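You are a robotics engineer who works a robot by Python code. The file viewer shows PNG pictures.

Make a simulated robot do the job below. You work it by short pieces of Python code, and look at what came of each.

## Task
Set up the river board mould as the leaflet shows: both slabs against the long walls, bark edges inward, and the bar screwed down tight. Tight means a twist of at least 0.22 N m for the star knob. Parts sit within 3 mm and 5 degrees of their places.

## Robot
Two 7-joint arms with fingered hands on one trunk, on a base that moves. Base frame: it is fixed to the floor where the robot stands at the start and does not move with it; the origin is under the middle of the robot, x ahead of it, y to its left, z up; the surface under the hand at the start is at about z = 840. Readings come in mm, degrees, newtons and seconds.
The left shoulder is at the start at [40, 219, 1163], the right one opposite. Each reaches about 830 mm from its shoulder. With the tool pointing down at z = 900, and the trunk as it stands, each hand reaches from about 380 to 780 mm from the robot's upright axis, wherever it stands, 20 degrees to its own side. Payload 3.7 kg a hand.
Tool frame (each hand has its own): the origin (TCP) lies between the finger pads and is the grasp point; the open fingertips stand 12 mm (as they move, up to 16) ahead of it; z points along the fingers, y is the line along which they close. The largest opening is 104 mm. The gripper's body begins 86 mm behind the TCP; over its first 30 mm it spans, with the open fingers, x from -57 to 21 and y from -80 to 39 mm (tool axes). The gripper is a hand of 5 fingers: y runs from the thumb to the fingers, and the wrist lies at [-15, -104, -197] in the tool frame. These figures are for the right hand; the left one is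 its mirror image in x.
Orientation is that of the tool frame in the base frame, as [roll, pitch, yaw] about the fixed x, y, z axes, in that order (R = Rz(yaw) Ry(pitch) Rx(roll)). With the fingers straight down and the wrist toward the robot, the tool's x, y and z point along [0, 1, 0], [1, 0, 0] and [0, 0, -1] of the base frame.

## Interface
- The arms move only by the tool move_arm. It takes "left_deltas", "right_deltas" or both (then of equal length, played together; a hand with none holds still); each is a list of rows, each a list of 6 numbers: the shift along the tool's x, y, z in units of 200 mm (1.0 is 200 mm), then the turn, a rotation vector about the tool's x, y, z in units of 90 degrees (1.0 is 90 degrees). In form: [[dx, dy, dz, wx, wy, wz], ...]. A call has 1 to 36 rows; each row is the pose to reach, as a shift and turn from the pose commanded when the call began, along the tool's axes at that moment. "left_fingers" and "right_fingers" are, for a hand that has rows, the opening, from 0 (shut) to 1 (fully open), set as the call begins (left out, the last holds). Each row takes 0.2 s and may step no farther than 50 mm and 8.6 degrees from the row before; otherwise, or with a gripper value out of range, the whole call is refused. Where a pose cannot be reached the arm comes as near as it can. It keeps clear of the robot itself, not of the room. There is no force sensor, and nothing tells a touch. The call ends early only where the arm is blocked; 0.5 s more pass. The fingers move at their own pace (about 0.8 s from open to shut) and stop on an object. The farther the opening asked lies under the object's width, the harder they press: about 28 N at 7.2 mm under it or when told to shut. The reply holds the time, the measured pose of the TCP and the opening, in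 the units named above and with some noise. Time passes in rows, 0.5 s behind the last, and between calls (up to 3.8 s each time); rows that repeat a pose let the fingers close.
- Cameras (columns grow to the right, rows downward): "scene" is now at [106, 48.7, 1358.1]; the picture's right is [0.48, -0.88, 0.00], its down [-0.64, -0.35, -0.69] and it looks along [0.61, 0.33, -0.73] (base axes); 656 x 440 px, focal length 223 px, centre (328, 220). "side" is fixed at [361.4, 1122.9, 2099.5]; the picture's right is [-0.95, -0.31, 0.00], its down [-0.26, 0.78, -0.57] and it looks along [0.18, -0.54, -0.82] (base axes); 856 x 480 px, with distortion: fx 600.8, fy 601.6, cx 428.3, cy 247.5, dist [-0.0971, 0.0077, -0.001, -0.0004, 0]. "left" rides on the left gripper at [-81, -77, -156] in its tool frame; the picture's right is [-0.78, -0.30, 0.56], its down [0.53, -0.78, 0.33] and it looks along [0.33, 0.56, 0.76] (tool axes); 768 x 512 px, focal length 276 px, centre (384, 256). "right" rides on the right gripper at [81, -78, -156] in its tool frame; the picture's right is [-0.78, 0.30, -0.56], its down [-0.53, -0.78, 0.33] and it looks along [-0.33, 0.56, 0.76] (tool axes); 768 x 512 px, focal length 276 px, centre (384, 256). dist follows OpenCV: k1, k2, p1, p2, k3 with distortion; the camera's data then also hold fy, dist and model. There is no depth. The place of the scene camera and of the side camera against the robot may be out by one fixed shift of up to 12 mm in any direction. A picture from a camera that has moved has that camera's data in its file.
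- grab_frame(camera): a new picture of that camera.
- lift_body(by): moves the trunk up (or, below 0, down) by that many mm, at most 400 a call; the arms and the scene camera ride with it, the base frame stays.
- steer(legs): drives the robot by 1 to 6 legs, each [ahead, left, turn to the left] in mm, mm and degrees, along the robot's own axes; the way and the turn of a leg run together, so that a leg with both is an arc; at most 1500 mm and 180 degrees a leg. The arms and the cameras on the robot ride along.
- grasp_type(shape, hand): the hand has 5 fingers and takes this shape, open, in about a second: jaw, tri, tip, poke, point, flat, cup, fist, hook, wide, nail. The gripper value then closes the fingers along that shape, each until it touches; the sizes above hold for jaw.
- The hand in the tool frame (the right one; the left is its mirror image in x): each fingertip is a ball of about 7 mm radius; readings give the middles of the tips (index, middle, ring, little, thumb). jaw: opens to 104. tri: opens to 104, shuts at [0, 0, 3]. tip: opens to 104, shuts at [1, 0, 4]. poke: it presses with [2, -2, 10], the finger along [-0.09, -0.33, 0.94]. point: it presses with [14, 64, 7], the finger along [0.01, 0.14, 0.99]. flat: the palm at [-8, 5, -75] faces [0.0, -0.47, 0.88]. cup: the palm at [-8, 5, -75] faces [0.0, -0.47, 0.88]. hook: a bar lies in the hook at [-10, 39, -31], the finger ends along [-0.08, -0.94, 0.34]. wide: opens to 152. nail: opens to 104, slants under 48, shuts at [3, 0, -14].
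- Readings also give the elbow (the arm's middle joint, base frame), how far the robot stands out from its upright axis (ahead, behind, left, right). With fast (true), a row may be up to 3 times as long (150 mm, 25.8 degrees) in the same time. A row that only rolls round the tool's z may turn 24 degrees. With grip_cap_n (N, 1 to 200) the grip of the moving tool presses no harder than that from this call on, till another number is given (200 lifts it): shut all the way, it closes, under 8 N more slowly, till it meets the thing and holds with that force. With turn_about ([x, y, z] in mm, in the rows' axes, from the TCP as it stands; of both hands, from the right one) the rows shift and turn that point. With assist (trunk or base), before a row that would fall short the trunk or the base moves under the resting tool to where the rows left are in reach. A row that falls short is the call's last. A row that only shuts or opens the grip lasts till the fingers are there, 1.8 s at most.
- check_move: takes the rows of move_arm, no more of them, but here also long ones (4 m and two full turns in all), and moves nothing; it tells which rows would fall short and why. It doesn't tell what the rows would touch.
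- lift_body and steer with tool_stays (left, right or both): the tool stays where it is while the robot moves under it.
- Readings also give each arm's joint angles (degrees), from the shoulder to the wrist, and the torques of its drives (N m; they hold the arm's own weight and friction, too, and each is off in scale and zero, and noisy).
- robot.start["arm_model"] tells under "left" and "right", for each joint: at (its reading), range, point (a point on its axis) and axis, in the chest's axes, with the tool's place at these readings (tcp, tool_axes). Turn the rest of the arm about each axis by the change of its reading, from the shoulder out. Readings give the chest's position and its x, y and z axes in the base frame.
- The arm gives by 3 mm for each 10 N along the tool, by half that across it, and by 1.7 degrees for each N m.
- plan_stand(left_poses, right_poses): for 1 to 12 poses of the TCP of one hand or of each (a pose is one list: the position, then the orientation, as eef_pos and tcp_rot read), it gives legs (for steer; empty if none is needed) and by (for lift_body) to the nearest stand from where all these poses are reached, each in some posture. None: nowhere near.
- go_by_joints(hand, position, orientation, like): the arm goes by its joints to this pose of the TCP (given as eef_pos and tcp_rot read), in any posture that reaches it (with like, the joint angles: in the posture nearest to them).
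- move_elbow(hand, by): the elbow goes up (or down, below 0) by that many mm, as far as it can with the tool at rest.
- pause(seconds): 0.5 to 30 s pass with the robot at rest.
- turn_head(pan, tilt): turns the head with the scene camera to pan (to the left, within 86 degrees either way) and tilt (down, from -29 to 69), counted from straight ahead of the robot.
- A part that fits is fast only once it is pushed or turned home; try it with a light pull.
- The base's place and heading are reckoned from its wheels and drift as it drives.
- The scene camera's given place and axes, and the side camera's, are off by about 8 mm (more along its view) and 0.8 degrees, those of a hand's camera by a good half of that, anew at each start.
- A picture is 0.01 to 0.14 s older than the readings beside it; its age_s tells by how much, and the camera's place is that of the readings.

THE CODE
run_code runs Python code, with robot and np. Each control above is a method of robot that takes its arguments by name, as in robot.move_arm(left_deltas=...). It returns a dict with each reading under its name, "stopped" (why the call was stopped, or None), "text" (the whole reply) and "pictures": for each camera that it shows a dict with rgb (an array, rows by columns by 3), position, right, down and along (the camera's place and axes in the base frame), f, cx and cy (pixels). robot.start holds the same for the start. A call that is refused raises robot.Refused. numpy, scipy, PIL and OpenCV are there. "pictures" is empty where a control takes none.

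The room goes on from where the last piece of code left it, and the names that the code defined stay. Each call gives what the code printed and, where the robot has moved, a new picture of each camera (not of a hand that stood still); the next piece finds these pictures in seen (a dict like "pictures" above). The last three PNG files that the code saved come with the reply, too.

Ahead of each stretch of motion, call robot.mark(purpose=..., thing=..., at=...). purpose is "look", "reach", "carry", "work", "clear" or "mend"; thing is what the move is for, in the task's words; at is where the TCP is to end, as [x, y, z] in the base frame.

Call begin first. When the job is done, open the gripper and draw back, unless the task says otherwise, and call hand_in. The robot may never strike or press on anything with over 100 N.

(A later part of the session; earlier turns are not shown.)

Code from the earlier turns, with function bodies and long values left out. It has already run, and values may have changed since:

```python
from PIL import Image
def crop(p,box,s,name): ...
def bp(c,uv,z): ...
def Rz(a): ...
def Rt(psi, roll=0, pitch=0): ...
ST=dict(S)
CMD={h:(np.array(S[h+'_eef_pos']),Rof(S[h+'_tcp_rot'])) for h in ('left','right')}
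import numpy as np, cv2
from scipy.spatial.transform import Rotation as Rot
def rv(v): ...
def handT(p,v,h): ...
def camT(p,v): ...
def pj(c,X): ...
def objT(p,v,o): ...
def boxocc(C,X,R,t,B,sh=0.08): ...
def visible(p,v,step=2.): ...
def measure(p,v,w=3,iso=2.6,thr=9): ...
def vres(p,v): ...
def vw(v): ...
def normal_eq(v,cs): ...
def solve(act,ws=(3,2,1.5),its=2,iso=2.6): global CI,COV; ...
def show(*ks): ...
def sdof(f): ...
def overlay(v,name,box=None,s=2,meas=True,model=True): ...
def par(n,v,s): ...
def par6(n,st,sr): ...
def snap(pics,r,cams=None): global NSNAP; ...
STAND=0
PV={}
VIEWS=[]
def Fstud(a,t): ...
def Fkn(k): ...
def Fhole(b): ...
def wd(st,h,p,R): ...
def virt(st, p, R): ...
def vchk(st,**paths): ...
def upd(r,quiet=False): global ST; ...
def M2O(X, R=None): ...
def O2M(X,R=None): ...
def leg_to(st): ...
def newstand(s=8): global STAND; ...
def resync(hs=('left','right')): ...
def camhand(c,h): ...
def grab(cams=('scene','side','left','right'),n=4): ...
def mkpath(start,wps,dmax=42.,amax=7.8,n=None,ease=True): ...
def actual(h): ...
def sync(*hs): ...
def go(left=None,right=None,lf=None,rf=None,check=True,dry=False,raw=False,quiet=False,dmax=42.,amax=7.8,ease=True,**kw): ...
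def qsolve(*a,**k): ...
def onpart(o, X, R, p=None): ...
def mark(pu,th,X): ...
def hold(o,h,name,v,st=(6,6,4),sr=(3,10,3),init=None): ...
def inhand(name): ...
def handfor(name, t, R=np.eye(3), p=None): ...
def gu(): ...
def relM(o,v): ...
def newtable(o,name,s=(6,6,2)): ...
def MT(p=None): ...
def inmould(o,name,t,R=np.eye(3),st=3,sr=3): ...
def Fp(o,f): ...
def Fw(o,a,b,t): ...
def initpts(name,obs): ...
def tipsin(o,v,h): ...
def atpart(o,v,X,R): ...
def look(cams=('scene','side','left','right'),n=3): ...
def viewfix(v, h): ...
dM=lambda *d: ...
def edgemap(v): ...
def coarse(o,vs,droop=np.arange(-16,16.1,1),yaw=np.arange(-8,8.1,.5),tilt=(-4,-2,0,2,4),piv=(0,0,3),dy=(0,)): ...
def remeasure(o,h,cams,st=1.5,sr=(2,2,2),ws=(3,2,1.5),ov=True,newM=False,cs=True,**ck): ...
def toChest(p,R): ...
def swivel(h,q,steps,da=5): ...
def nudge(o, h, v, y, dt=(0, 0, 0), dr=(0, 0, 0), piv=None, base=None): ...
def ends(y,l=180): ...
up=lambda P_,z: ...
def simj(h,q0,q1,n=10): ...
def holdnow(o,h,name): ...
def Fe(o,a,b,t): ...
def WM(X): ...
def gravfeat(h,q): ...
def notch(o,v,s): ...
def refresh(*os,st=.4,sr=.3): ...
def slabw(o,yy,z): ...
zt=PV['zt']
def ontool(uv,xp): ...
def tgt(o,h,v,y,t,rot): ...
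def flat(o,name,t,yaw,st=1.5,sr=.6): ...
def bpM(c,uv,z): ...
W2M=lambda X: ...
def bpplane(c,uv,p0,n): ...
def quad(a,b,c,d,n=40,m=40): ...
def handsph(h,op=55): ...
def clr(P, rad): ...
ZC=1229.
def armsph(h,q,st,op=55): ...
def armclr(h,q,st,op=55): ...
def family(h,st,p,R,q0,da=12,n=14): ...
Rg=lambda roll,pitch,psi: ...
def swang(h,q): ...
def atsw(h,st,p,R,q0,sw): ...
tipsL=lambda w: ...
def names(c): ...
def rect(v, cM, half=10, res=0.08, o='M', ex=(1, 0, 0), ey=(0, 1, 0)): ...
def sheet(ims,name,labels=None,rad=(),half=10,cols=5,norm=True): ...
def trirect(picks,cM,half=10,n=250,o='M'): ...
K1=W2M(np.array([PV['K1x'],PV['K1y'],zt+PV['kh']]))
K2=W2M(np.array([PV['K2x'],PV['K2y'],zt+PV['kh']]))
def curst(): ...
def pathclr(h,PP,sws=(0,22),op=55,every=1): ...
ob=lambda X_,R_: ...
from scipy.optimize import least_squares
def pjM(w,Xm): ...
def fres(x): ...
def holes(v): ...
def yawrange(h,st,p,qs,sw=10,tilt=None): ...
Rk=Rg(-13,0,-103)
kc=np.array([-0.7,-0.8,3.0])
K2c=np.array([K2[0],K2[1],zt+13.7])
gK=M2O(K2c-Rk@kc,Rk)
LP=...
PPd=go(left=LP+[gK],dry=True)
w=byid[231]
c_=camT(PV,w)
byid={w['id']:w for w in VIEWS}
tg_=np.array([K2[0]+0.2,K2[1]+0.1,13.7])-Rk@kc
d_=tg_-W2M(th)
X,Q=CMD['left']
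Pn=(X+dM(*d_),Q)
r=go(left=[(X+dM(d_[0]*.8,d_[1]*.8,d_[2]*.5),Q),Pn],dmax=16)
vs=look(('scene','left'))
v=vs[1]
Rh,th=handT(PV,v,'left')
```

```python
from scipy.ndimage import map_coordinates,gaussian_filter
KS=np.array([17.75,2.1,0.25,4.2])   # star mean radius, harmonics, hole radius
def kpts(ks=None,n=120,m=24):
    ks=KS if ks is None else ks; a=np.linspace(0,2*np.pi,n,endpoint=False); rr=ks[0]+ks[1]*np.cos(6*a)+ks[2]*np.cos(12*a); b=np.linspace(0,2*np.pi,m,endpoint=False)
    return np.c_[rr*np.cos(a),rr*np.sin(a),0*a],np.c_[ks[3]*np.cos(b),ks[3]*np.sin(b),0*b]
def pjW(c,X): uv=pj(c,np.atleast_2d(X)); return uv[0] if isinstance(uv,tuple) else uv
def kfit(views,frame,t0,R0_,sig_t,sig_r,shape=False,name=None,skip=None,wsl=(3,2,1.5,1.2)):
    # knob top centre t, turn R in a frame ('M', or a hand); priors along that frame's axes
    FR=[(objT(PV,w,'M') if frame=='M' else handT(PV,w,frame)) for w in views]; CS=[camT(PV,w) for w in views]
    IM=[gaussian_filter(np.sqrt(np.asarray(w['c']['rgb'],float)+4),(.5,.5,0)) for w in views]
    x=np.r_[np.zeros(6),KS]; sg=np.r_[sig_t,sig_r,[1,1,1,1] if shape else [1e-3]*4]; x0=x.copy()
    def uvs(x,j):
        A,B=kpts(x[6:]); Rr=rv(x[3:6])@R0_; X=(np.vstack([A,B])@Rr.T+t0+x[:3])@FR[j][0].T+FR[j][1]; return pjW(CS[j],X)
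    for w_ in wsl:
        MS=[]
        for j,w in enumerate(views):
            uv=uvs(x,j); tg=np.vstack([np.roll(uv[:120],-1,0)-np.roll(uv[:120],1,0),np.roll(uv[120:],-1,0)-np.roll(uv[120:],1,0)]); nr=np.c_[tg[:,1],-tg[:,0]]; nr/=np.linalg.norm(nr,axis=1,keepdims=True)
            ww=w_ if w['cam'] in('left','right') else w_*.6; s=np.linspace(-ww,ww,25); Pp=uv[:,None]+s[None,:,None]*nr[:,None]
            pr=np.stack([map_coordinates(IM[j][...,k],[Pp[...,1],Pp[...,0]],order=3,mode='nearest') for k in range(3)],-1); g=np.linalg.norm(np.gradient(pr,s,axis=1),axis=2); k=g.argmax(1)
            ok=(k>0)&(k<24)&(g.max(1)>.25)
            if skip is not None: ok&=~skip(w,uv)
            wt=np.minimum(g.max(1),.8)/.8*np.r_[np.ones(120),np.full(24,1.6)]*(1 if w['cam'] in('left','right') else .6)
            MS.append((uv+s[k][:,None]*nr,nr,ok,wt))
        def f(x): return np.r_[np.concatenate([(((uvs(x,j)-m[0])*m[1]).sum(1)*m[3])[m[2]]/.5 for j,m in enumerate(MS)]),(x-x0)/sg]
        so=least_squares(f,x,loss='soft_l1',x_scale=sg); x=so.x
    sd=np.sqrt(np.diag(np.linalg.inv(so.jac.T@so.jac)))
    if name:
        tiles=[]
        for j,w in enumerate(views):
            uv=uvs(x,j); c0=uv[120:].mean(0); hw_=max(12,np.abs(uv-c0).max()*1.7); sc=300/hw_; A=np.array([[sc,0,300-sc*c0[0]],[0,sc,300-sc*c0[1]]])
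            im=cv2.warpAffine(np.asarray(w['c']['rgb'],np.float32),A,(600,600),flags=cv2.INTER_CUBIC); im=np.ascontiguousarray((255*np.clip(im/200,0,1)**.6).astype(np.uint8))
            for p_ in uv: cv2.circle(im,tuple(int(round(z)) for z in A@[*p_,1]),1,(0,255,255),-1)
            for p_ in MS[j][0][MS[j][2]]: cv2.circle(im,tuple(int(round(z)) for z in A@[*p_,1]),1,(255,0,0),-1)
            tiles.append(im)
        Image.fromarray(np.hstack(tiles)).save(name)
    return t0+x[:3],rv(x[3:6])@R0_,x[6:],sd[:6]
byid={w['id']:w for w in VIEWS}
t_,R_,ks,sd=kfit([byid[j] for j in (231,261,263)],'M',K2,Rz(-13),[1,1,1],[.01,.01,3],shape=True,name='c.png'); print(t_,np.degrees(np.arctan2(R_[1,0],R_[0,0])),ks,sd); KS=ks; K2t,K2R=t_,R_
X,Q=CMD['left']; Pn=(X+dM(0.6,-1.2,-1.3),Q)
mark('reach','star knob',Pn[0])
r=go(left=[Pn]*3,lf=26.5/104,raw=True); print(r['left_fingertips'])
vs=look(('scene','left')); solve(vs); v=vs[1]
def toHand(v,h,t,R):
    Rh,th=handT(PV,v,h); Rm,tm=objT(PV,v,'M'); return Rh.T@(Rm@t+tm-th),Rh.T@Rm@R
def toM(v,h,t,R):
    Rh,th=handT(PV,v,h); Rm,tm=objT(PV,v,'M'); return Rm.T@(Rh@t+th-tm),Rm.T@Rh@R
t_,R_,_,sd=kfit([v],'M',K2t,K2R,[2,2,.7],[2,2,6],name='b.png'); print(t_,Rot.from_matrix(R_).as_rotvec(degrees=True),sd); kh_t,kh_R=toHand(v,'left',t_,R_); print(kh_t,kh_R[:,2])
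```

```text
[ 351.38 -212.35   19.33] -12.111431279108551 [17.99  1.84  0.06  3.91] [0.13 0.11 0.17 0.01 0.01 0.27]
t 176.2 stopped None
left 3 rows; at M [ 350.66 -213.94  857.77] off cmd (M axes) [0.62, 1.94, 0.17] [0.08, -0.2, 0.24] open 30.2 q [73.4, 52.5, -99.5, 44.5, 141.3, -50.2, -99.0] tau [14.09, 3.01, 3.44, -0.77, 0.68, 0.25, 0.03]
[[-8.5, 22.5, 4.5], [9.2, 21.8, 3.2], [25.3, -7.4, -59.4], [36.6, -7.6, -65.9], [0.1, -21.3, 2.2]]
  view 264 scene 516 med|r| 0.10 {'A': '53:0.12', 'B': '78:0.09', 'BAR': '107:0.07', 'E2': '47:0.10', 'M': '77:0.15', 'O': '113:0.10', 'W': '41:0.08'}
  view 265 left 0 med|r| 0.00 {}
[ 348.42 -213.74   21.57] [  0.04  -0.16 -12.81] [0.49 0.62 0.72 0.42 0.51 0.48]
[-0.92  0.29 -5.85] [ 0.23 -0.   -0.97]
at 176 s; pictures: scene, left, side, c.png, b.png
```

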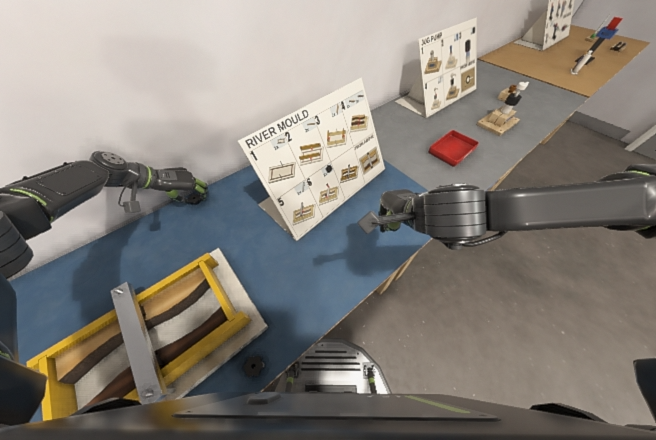

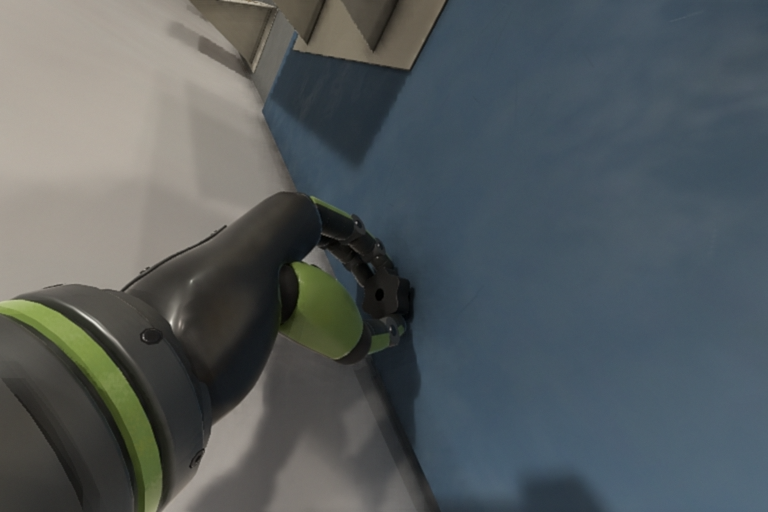

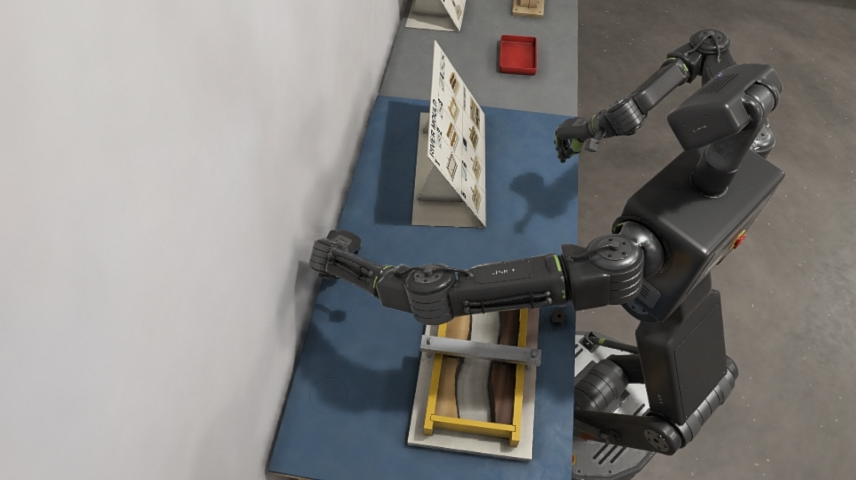

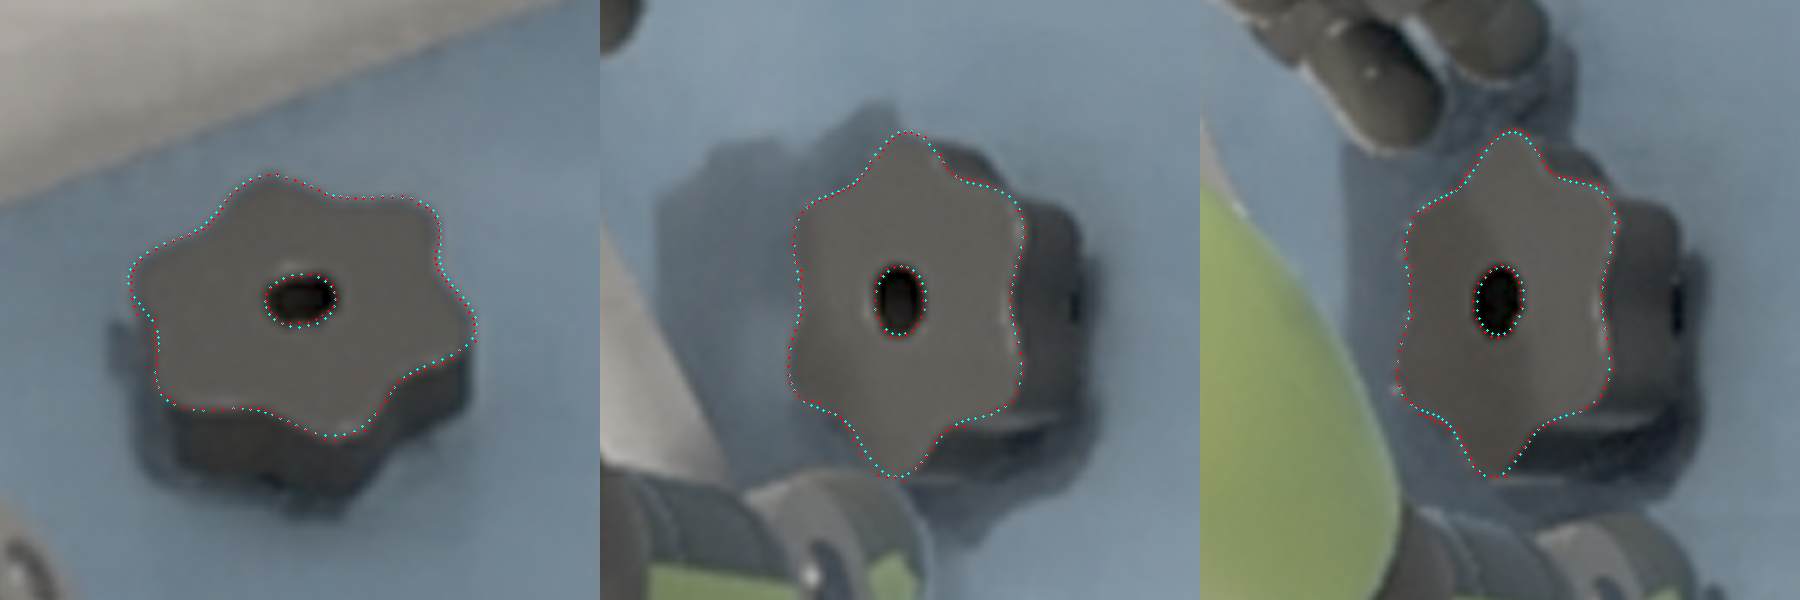

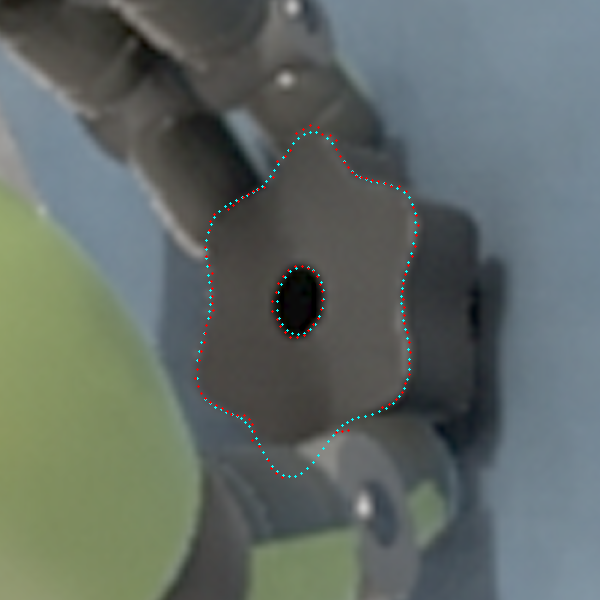

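```python
t_,R_,_,sd=kfit([v],'M',K2t,K2R,[2,2,.02],[1,1,6]); kh_t,kh_R=toHand(v,'left',t_,R_); print(t_,kh_t,kh_R[:,2])
t_,R_,_,sd=kfit([v],'left',kh_t,kh_R,[3,3,3],[3,3,6]); kref=(t_,R_); print('free fit in hand',t_,R_[:,2],sd)
qs=np.array([90,70,-110,110,60,-60,60.])
for st in [(-481,77,-30,ZC),(-500,40,-28,ZC),(-520,0,-25,ZC),(-490,60,-22,ZC),(-470,60,-35,ZC)]:
    print(st,'leg gap %.0f'%(np.hypot(st[0]+166,st[1]-219)-282-25))
    for sw in (3,20): 
        a_=yawrange('left',st,(112,0,108),qs,sw); b_=yawrange('left',st,(-112,0,108),qs,sw); print('   sw',sw,'far',a_ and [z[0] for z in a_],'near',b_ and [z[0] for z in b_], 'min wd %.0f'%min(wd(st,'left',np.array([-112,0,zt+122]),Rt(ps)) for ps in range(-120,20,10)))
    for ps in (-34,-94): q_=atsw('left',st,np.array([K1[0],K1[1],zt+17]),Rt(ps),qs,10); print('   K1',ps,None if q_ is None else q_.round(0))
```

```text
[ 349.95 -215.64   19.33] [ 0.43  1.81 -3.25] [ 0.2  -0.   -0.98]
free fit in hand [-0.75  0.55 -5.49] [ 0.22  0.   -0.98] [0.41 0.47 0.8  0.45 0.49 0.43]
(-481, 77, -30, 1229.0) leg gap 39
   sw 3 far [-160, 60] near [-250, -60] min wd 239
   sw 20 far [-160, 100] near [-280, -60] min wd 239
   K1 -34 [  81.    8. -117.  113.   34.  -82.  116.]
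   K1 -94 [  79.   26. -112.  111.   44.  -38.   43.]
(-500, 40, -28, 1229.0) leg gap 72
   sw 3 far [-148, 72] near [-238, -58] min wd 235
   sw 20 far [-148, 102] near [-278, -58] min wd 235
   K1 -34 [  81.   14. -118.  118.   30.  -81.  114.]
   K1 -94 [  80.   31. -113.  113.   47.  -35.   37.]
(-520, 0, -25, 1229.0) leg gap 109
   sw 3 far [-135, 85] near [-235, -45] min wd 239
   sw 20 far [-135, 105] near [-265, -45] min wd 239
   K1 -34 [  80.   21. -118.  121.   27.  -78.  110.]
   K1 -94 [  79.   36. -112.  114.   53.  -33.   25.]
(-490, 60, -22, 1229.0) leg gap 54
   sw 3 far [-132, 78] near [-232, 8] min wd 263
   sw 20 far [-132, 98] near [-272, 38] min wd 263
   K1 -34 [  81.    5. -117.  111.   33.  -78.  111.]
   K1 -94 [  81.   19. -114.  106.   52.  -34.   34.]
(-470, 60, -35, 1229.0) leg gap 36
   sw 3 far [-185, 55] near None min wd 202
   sw 20 far [-215, 95] near None min wd 202
   K1 -34 [  80.   14. -118.  120.   32.  -87.  122.]
   K1 -94 [  79.   33. -114.  119.   36.  -41.   52.]
at 176 s; pictures: none, as the robot has not moved
```

```python
X,Q=CMD['left']
LP=[(X+dM(-2,0,12),Q),M2O((328,-214,zt+70),Rg(-13,0,-96)),M2O((270,-215,zt+150),Rg(-13,0,-68))]
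PPd=go(left=LP,dry=True,dmax=34); pathclr('left',PPd['left'],sws=(10,),op=30)
mark('carry','star knob',LP[-1][0])
r=go(left=LP,dmax=34); print(r['left_fingertips'])
vs=look(('scene','side','left')); solve(vs); v=vs[2]
t_,R_,_,sd=kfit([v],'left',kh_t,kh_R,[3,3,3],[3,3,6],name='b.png'); print('free fit in hand',t_,R_[:,2],sd)
```

```text
7 rows: every row is in reach
[ 346. -216.   33.]   leaf 160 finger wall 20 [ 71.  54. -90.  47. 132. -53. -94.]
[ 332. -214.   63.]   leaf 167 finger wall 34 [ 75.  61. -92.  62. 125. -47. -79.]
[ 316. -213.   91.]   leaf 174 finger wall 48 [ 81.  67. -96.  74. 115. -42. -61.]
[ 299. -213.  116.]   leaf 167 palm wall 61 [  88.   71. -101.   85.  103.  -39.  -41.]
[ 284. -214.  135.]   leaf 151 palm wall 74 [  95.   73. -107.   93.   91.  -39.  -20.]
[ 274. -215.  146.]   leaf 142 palm wall 82 [ 101.   74. -112.   98.   82.  -40.   -6.]
[ 270. -215.  150.]   leaf 139 palm wall 86 [ 102.   74. -113.  100.   78.  -41.   -0.]
t 178.1 stopped None
left 7 rows; at M [ 272.5  -212.58  991.82] off cmd (M axes) [2.5, 2.42, -0.11] [0.11, -0.09, -0.09] open 30.1 q [108.3, 73.6, -119.9, 100.6, 78.8, -39.6, 0.7] tau [9.8, -3.78, 5.57, -0.54, -0.16, 0.68, -0.03]
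[[-8.5, 22.5, 4.5], [9.1, 22.4, 4.3], [25.1, -4.4, -65.7], [36.8, -4.6, -70.1], [-0.2, -22.9, 3.2]]
  view 266 scene 571 med|r| 0.10 {'A': '49:0.10', 'B': '103:0.08', 'BAR': '106:0.08', 'E1': '15:0.18', 'E2': '47:0.09', 'M': '85:0.19', 'O': '123:0.09', 'W': '43:0.09'}
  view 267 side 429 med|r| 0.10 {'A': '41:0.08', 'B': '60:0.10', 'BAR': '34:0.10', 'E1': '61:0.10', 'M': '155:0.09', 'O': '22:0.10', 'W': '56:0.24'}
  view 268 left 16 med|r| 0.07 {'M': '16:0.07'}
free fit in hand [ 1.46  1.48 -1.36] [ 0.24 -0.03 -0.97] [0.41 0.45 0.78 0.46 0.48 0.46]
at 178 s; pictures: scene, left, side, b.png
```

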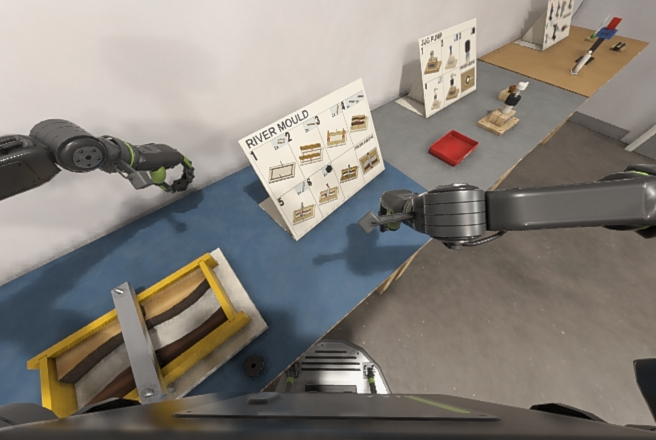

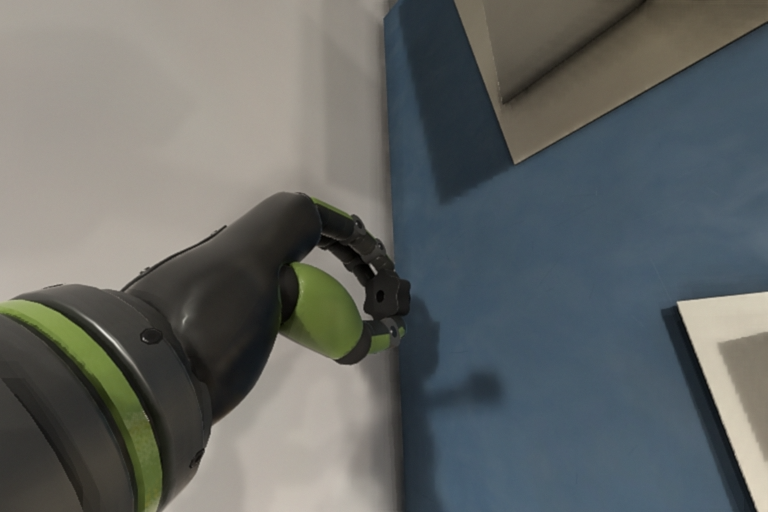

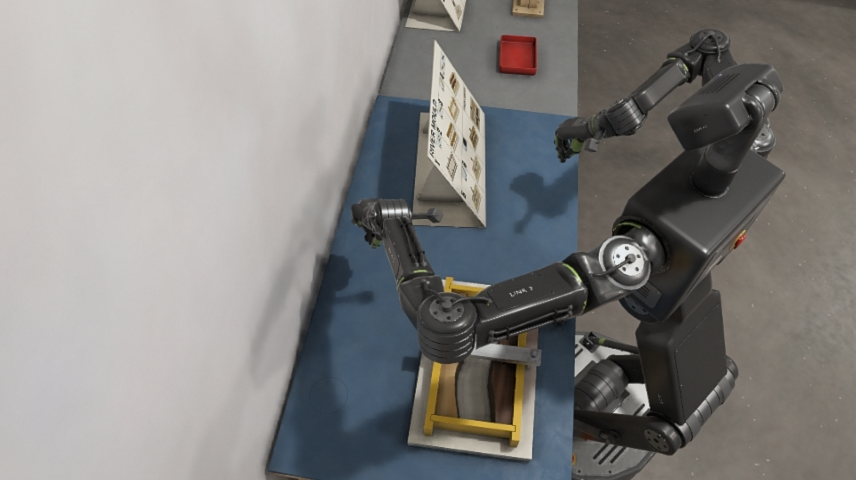

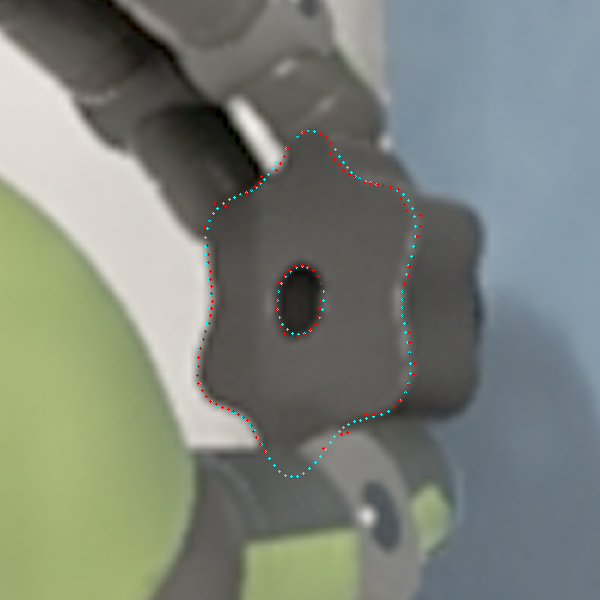

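```python
leg=leg_to((-495,60,-22)); print(leg)
mark('carry','star knob',M2O((134,228,zt+150)))
r=upd(robot.steer(legs=[leg])); newstand(); sync()
print(r['robot x, y, heading'],r['stopped'],r['left_fingertips'],r['left_opening'])
vs=look(); solve(vs,ws=(10,6,4,3,2,1.5)); v=vs[2]
print(O2M(actual('left')[0]),O2M(actual('right')[0]),curst(),[round(PV['s%d%s'%(STAND,k)],2) for k in 'xya'])
t_,R_,_,sd=kfit([v],'left',kh_t,kh_R,[3,3,3],[3,3,6],name='b.png'); print('free fit in hand',t_,R_[:,2],sd)
```

```text
[-222.5360776157877, 145.8280773415012, 17.929221504533956]
t 180.6 stopped None
[-71.7, 550.5, -11.4] None [[-9.2, 21.4, 4.2], [9.1, 22.4, 4.3], [25.1, -4.4, -65.7], [36.8, -4.6, -70.1], [-0.2, -22.9, 3.2]] 29.2
  view 269 scene 721 med|r| 0.09 {'A': '97:0.06', 'B': '84:0.07', 'BAR': '70:0.09', 'E1': '41:0.11', 'E2': '31:0.08', 'M': '238:0.17', 'O': '117:0.07', 'W': '43:0.09'}
  view 270 side 730 med|r| 0.09 {'A': '73:0.10', 'B': '116:0.08', 'BAR': '122:0.13', 'E1': '1:0.13', 'E2': '65:0.07', 'M': '198:0.08', 'O': '89:0.11', 'W': '66:0.16'}
  view 271 left 818 med|r| 0.15 {'B': '205:0.16', 'BAR': '101:0.07', 'E1': '133:0.15', 'M': '159:0.10', 'O': '176:0.32', 'W': '44:0.61'}
  view 272 right 1441 med|r| 0.15 {'A': '180:0.15', 'B': '115:0.03', 'BAR': '344:0.13', 'E2': '129:0.14', 'M': '388:0.32', 'O': '192:0.12', 'W': '93:0.24'}
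[132.4  232.82 992.18] [-181.66 -194.29  984.33] (np.float64(-493.82955656136863), np.float64(62.505321899834364), np.float64(-21.876004696718628), np.float64(1229.0)) [np.float64(0.71), np.float64(-2.64), np.float64(-0.25)]
free fit in hand [ 1.51  0.88 -1.14] [ 0.23 -0.02 -0.97] [0.45 0.47 0.84 0.44 0.47 0.46]
at 181 s; pictures: scene, right, left, side, b.png
```

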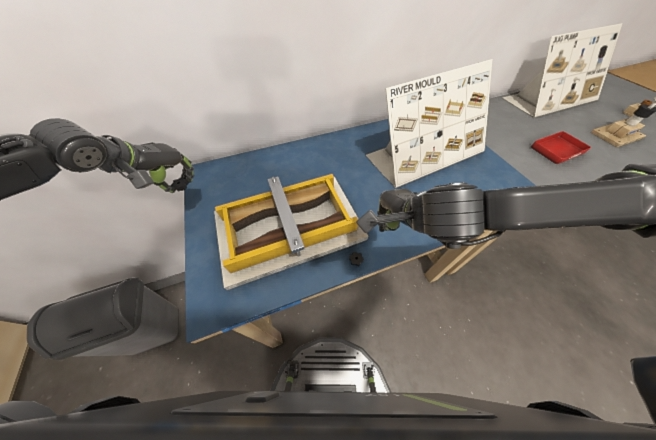

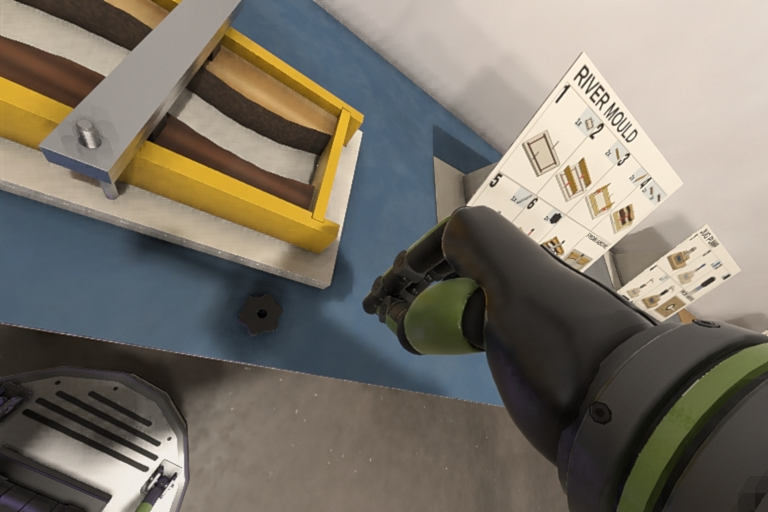

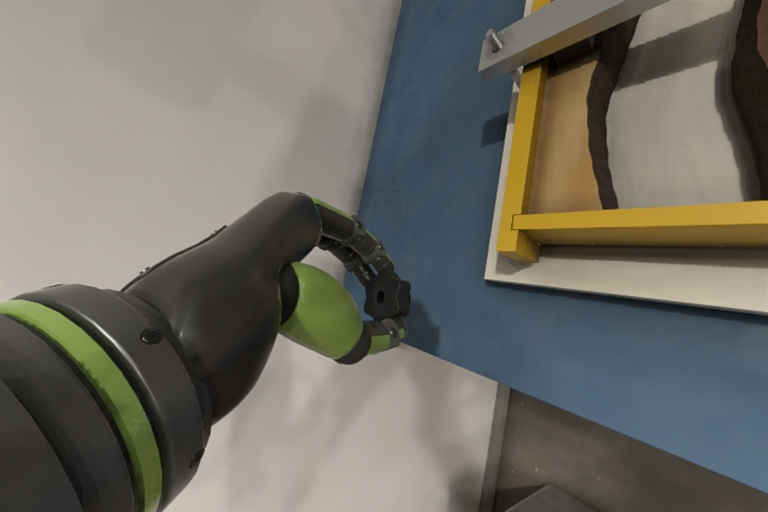

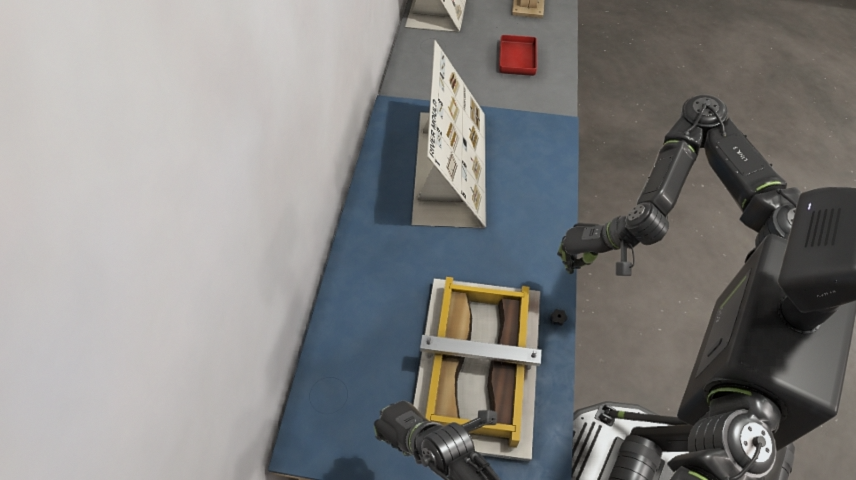

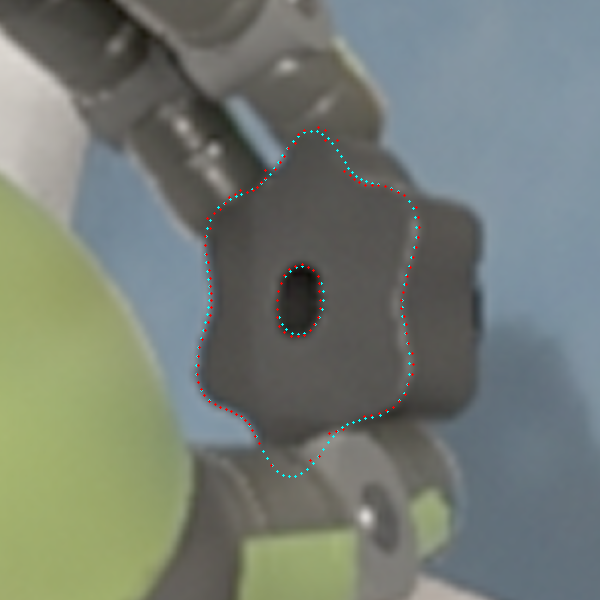

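```python
def camview(h,p,R,Xs):
    w=[x for x in vs if x['cam']==h][0]; c=camT(PV,w); Rh,th=handT(PV,w,h); Rm,tm=MT(); Rn=Rm@R; tn=Rm@np.array(p,float)+tm; D=Rn@Rh.T
    c2=dict(c,position=tn+D@(c['position']-th),right=D@c['right'],down=D@c['down'],along=D@c['along']); return pjW(c2,(np.array(Xs,float)+[0,0,zt])@Rm.T+tm).round(0).tolist(),W2M(c2['position']).round(0)
for p_,ps,pt in [((-80,-320,140),35,-20),((-70,-300,130),30,-25),((-60,-290,130),20,-25)]:
    print(p_,ps,pt,camview('right',np.array(p_)+[0,0,zt],Rt(ps,0,pt),[(112,0,115),(-112,0,115),K1]),atsw('right',curst(),np.array(p_)+[0,0,zt],Rt(ps,0,pt),np.array(ST['right_joint angles']),12))
kh_t=np.array([0.9,0.4,-2.6]); kup=np.array([0.225,-0.01,-0.974]); kup/=np.linalg.norm(kup)
def kpose(c,ztop,psi,roll=-13,pitch=0):
    R=Rg(roll,pitch,psi); return M2O(np.array([c[0],c[1],zt+ztop])-R@kh_t,R)
FS=(112.2,0.25); NS=(-111.7,0.3)
q_=np.array(ST['left_joint angles'])
for ps in range(60,-141,-20):
    p_,R_=O2M(*kpose(FS,125,ps)); q1=atsw('left',curst(),p_,R_,q_,12); print(ps,None if q1 is None else q1.round(0),round(wd(curst(),'left',p_,R_)))
    if q1 is not None: q_=q1
```

```text
(-80, -320, 140) 35 -20 ([[313.0, 100.0], [121.0, 28.0], [74.0, 235.0]], array([-231., -326.,  263.])) None
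(-70, -300, 130) 30 -25 ([[290.0, 106.0], [68.0, 25.0], [22.0, 275.0]], array([-230., -298.,  242.])) None
(-60, -290, 130) 20 -25 ([[246.0, 85.0], [-73.0, -7.0], [-56.0, 345.0]], array([-217., -260.,  242.])) [  84.53   59.97 -106.44  106.   -130.41   10.29 -146.03]
60 [  88.    3. -104.   39.   72. -107.  112.] 588
40 [  89.   11. -104.   59.   65. -101.  105.] 551
20 [  91.   18. -105.   73.   60.  -93.   96.] 514
0 [  91.   25. -105.   84.   54.  -83.   84.] 481
-20 [  92.   32. -106.   91.   51.  -71.   69.] 456
-40 [  92.   38. -106.   94.   53.  -56.   50.] 446
-60 [  92.   42. -106.   92.   65.  -43.   22.] 452
-80 [  92.   43. -106.   86.   91.  -37.  -19.] 472
-100 [  91.   41. -105.   77.  118.  -43.  -61.] 504
-120 [  89.   36. -103.   63.  133.  -58.  -90.] 540
-140 [  88.   27. -103.   46.  138.  -77. -113.] 577
at 181 s; pictures: none, as the robot has not moved
```

```python
RPk=M2O((-85,-315,zt+135),Rt(22,0,-17)); print(camview('right',*O2M(*RPk),[(112,0,115),(-112,0,115),K1]))
LP=[kpose((125,130),152,-15),kpose((114,35),145,25),kpose(FS,133,50)]
go(left=LP,right=[RPk],dry=True)
mark('carry','star knob',LP[-1][0])
r=go(left=LP,right=[RPk]); print(r['left_fingertips'])
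vs=look(); solve(vs); v=vs[2]
t_,R_,_,sd=kfit([v],'left',kh_t,kh_R,[3,3,.7],[3,3,6],name='b.png'); print('fit in hand',t_,R_[:,2],sd); tM,RM=toM(v,'left',t_,R_); print('in M',tM,RM[:,2],'bottom',tM-19.4*RM[:,2])
uv=pjM(vs[3],(112,0,115))[0]; crop(vs[3]['c'],(uv[0]-50,uv[1]-45,uv[0]+50,uv[1]+45),10,'c.png')
```

```text
([[268.0, 54.0], [0.0, -20.0], [29.0, 269.0]], array([-227., -285.,  265.]))
15 rows: every row is in reach
t 185.3 stopped None
left 15 rows; at M [112.27   0.38 970.74] off cmd (M axes) [0.11, 0.63, -1.45] [0.06, -0.1, -0.21] open 29.5 q [90.6, 7.9, -106.7, 52.5, 71.7, -103.5, 110.5] tau [17.51, -0.32, 2.77, -1.21, -0.85, -0.23, 0.01]
right 15 rows; at M [ -85.61 -317.12  977.05] off cmd (M axes) [-0.61, -2.12, 0.12] [0.1, -0.02, 0.12] open 0.0 q [117.4, 52.1, -147.0, 106.0, -116.3, -1.8, -145.8] tau [14.35, -5.06, 6.14, -1.13, -0.13, -0.66, 0.08]
[[-9.2, 21.4, 4.2], [8.2, 21.2, 4.1], [25.1, -4.4, -65.7], [36.8, -4.6, -70.1], [-0.2, -22.9, 3.2]]
  view 273 scene 775 med|r| 0.09 {'A': '108:0.05', 'B': '84:0.06', 'BAR': '73:0.08', 'E1': '43:0.09', 'E2': '35:0.10', 'M': '269:0.17', 'O': '119:0.07', 'W': '44:0.09'}
  view 274 side 488 med|r| 0.10 {'A': '21:0.06', 'B': '77:0.09', 'BAR': '64:0.12', 'E1': '63:0.08', 'M': '151:0.09', 'O': '63:0.10', 'W': '49:0.20'}
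  view 275 left 801 med|r| 0.19 {'A': '93:0.09', 'B': '202:0.16', 'BAR': '260:0.21', 'E2': '8:0.14', 'M': '25:0.09', 'O': '72:0.26', 'W': '141:0.51'}
  view 276 right 1575 med|r| 0.14 {'A': '204:0.14', 'B': '184:0.03', 'BAR': '238:0.10', 'E2': '137:0.19', 'M': '587:0.32', 'O': '162:0.11', 'W': '63:0.20'}
fit in hand [ 0.94  0.74 -1.66] [ 0.25 -0.   -0.97] [0.35 0.39 0.69 0.44 0.45 0.44]
in M [112.12   1.66 131.02] [-0.02  0.02  1.  ] bottom [112.51   1.37 111.63]
at 185 s; pictures: scene, right, left, side, b.png, c.png
```

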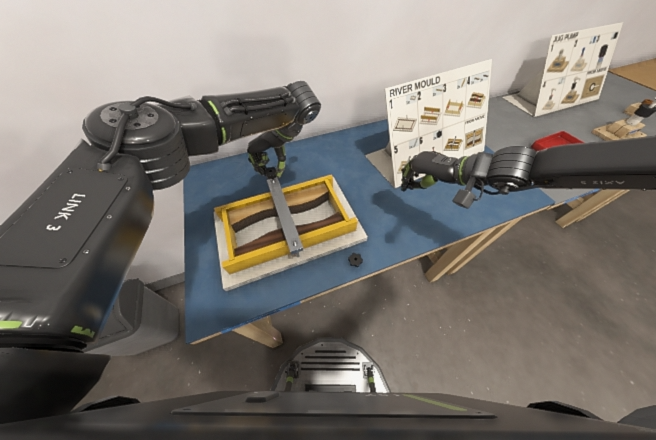

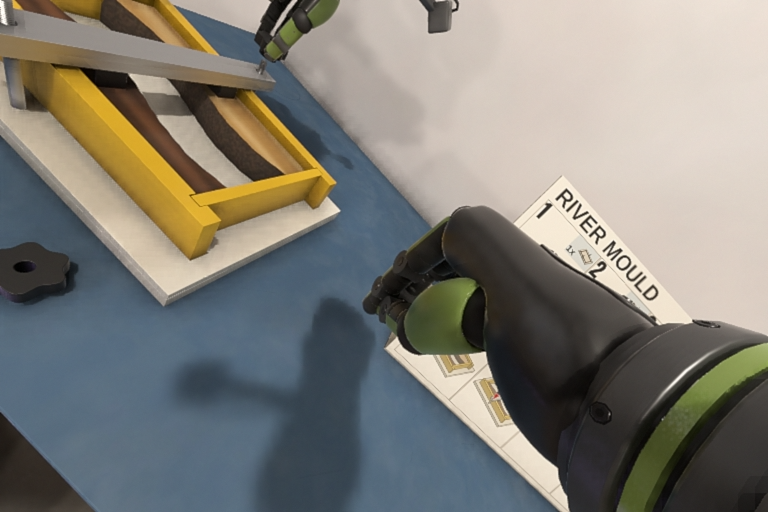

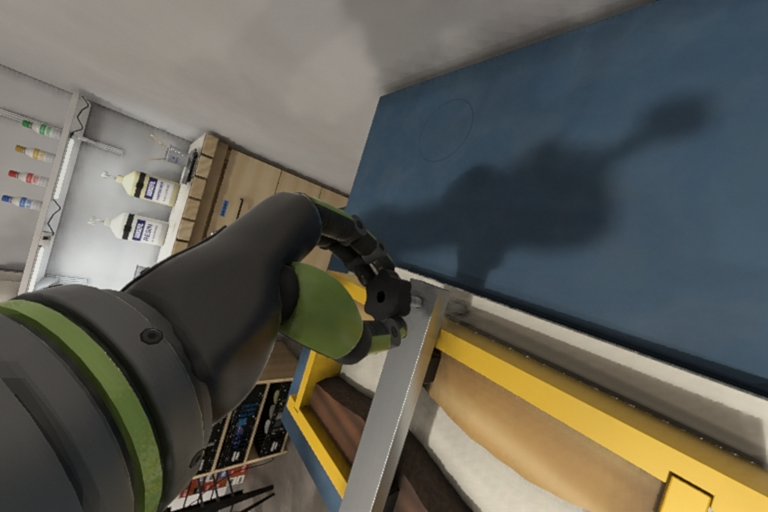

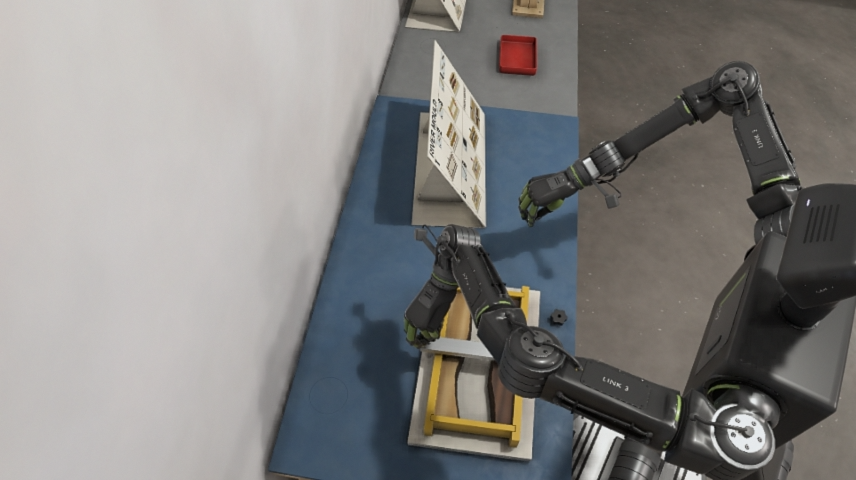

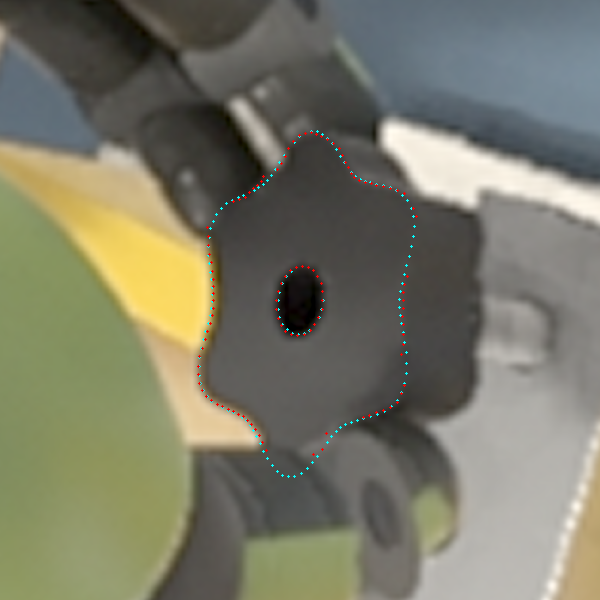

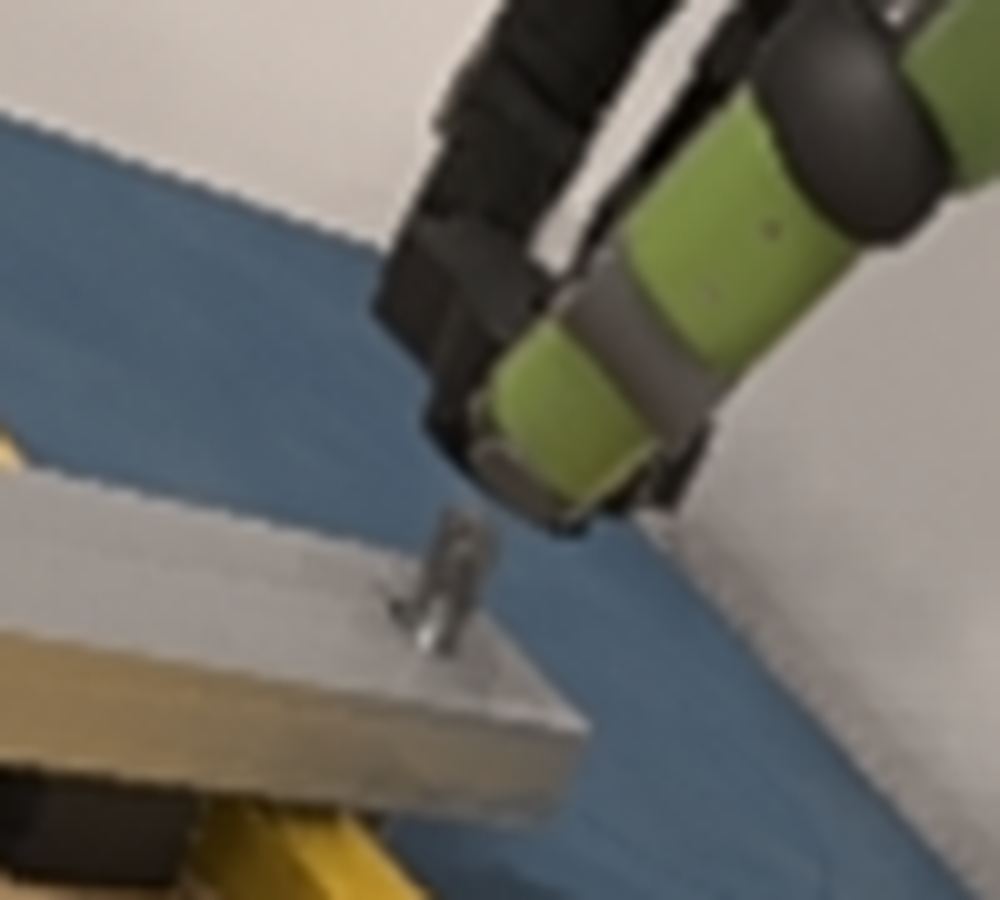

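```python
def kover(w,tM,RM,stud,half=45,size=800,gam=.6,th=14,rh=12):
    A,B=kpts(); a=np.linspace(0,2*np.pi,40); ring=lambda r_,z:np.c_[r_*np.cos(a),r_*np.sin(a),z+0*a]
    Xk=np.vstack([A,A-[0,0,th],ring(rh,-19.4)])@RM.T+tM; Xs=np.vstack([ring(2.9,105.5),ring(4,89.5)])+[stud[0],stud[1],0]
    c0=pjM(w,tM-12*RM[:,2])[0]; hw_=np.abs(pjM(w,tM-12*RM[:,2]+half*np.eye(3))-c0).max(); sc=size/2/hw_; M_=np.array([[sc,0,size/2-sc*c0[0]],[0,sc,size/2-sc*c0[1]]])
    im=cv2.warpAffine(np.asarray(w['c']['rgb'],np.float32),M_,(size,size),flags=cv2.INTER_CUBIC); im=np.ascontiguousarray((255*np.clip(im/220,0,1)**gam).astype(np.uint8))
    for X_,col in ((Xk,(0,255,255)),(Xs,(255,0,0))):
        for p_ in pjM(w,X_): cv2.circle(im,tuple(int(round(z)) for z in M_@[*p_,1]),1,col,-1)
    return im
Image.fromarray(np.hstack([kover(w,tM,RM,FS) for w in (vs[3],vs[2])])).save('b.png')
Image.fromarray(np.hstack([kover(w,tM,RM,FS,size=600) for w in (vs[0],vs[1])])).save('c.png')
```

```text
at 185 s; pictures: b.png, c.png
```

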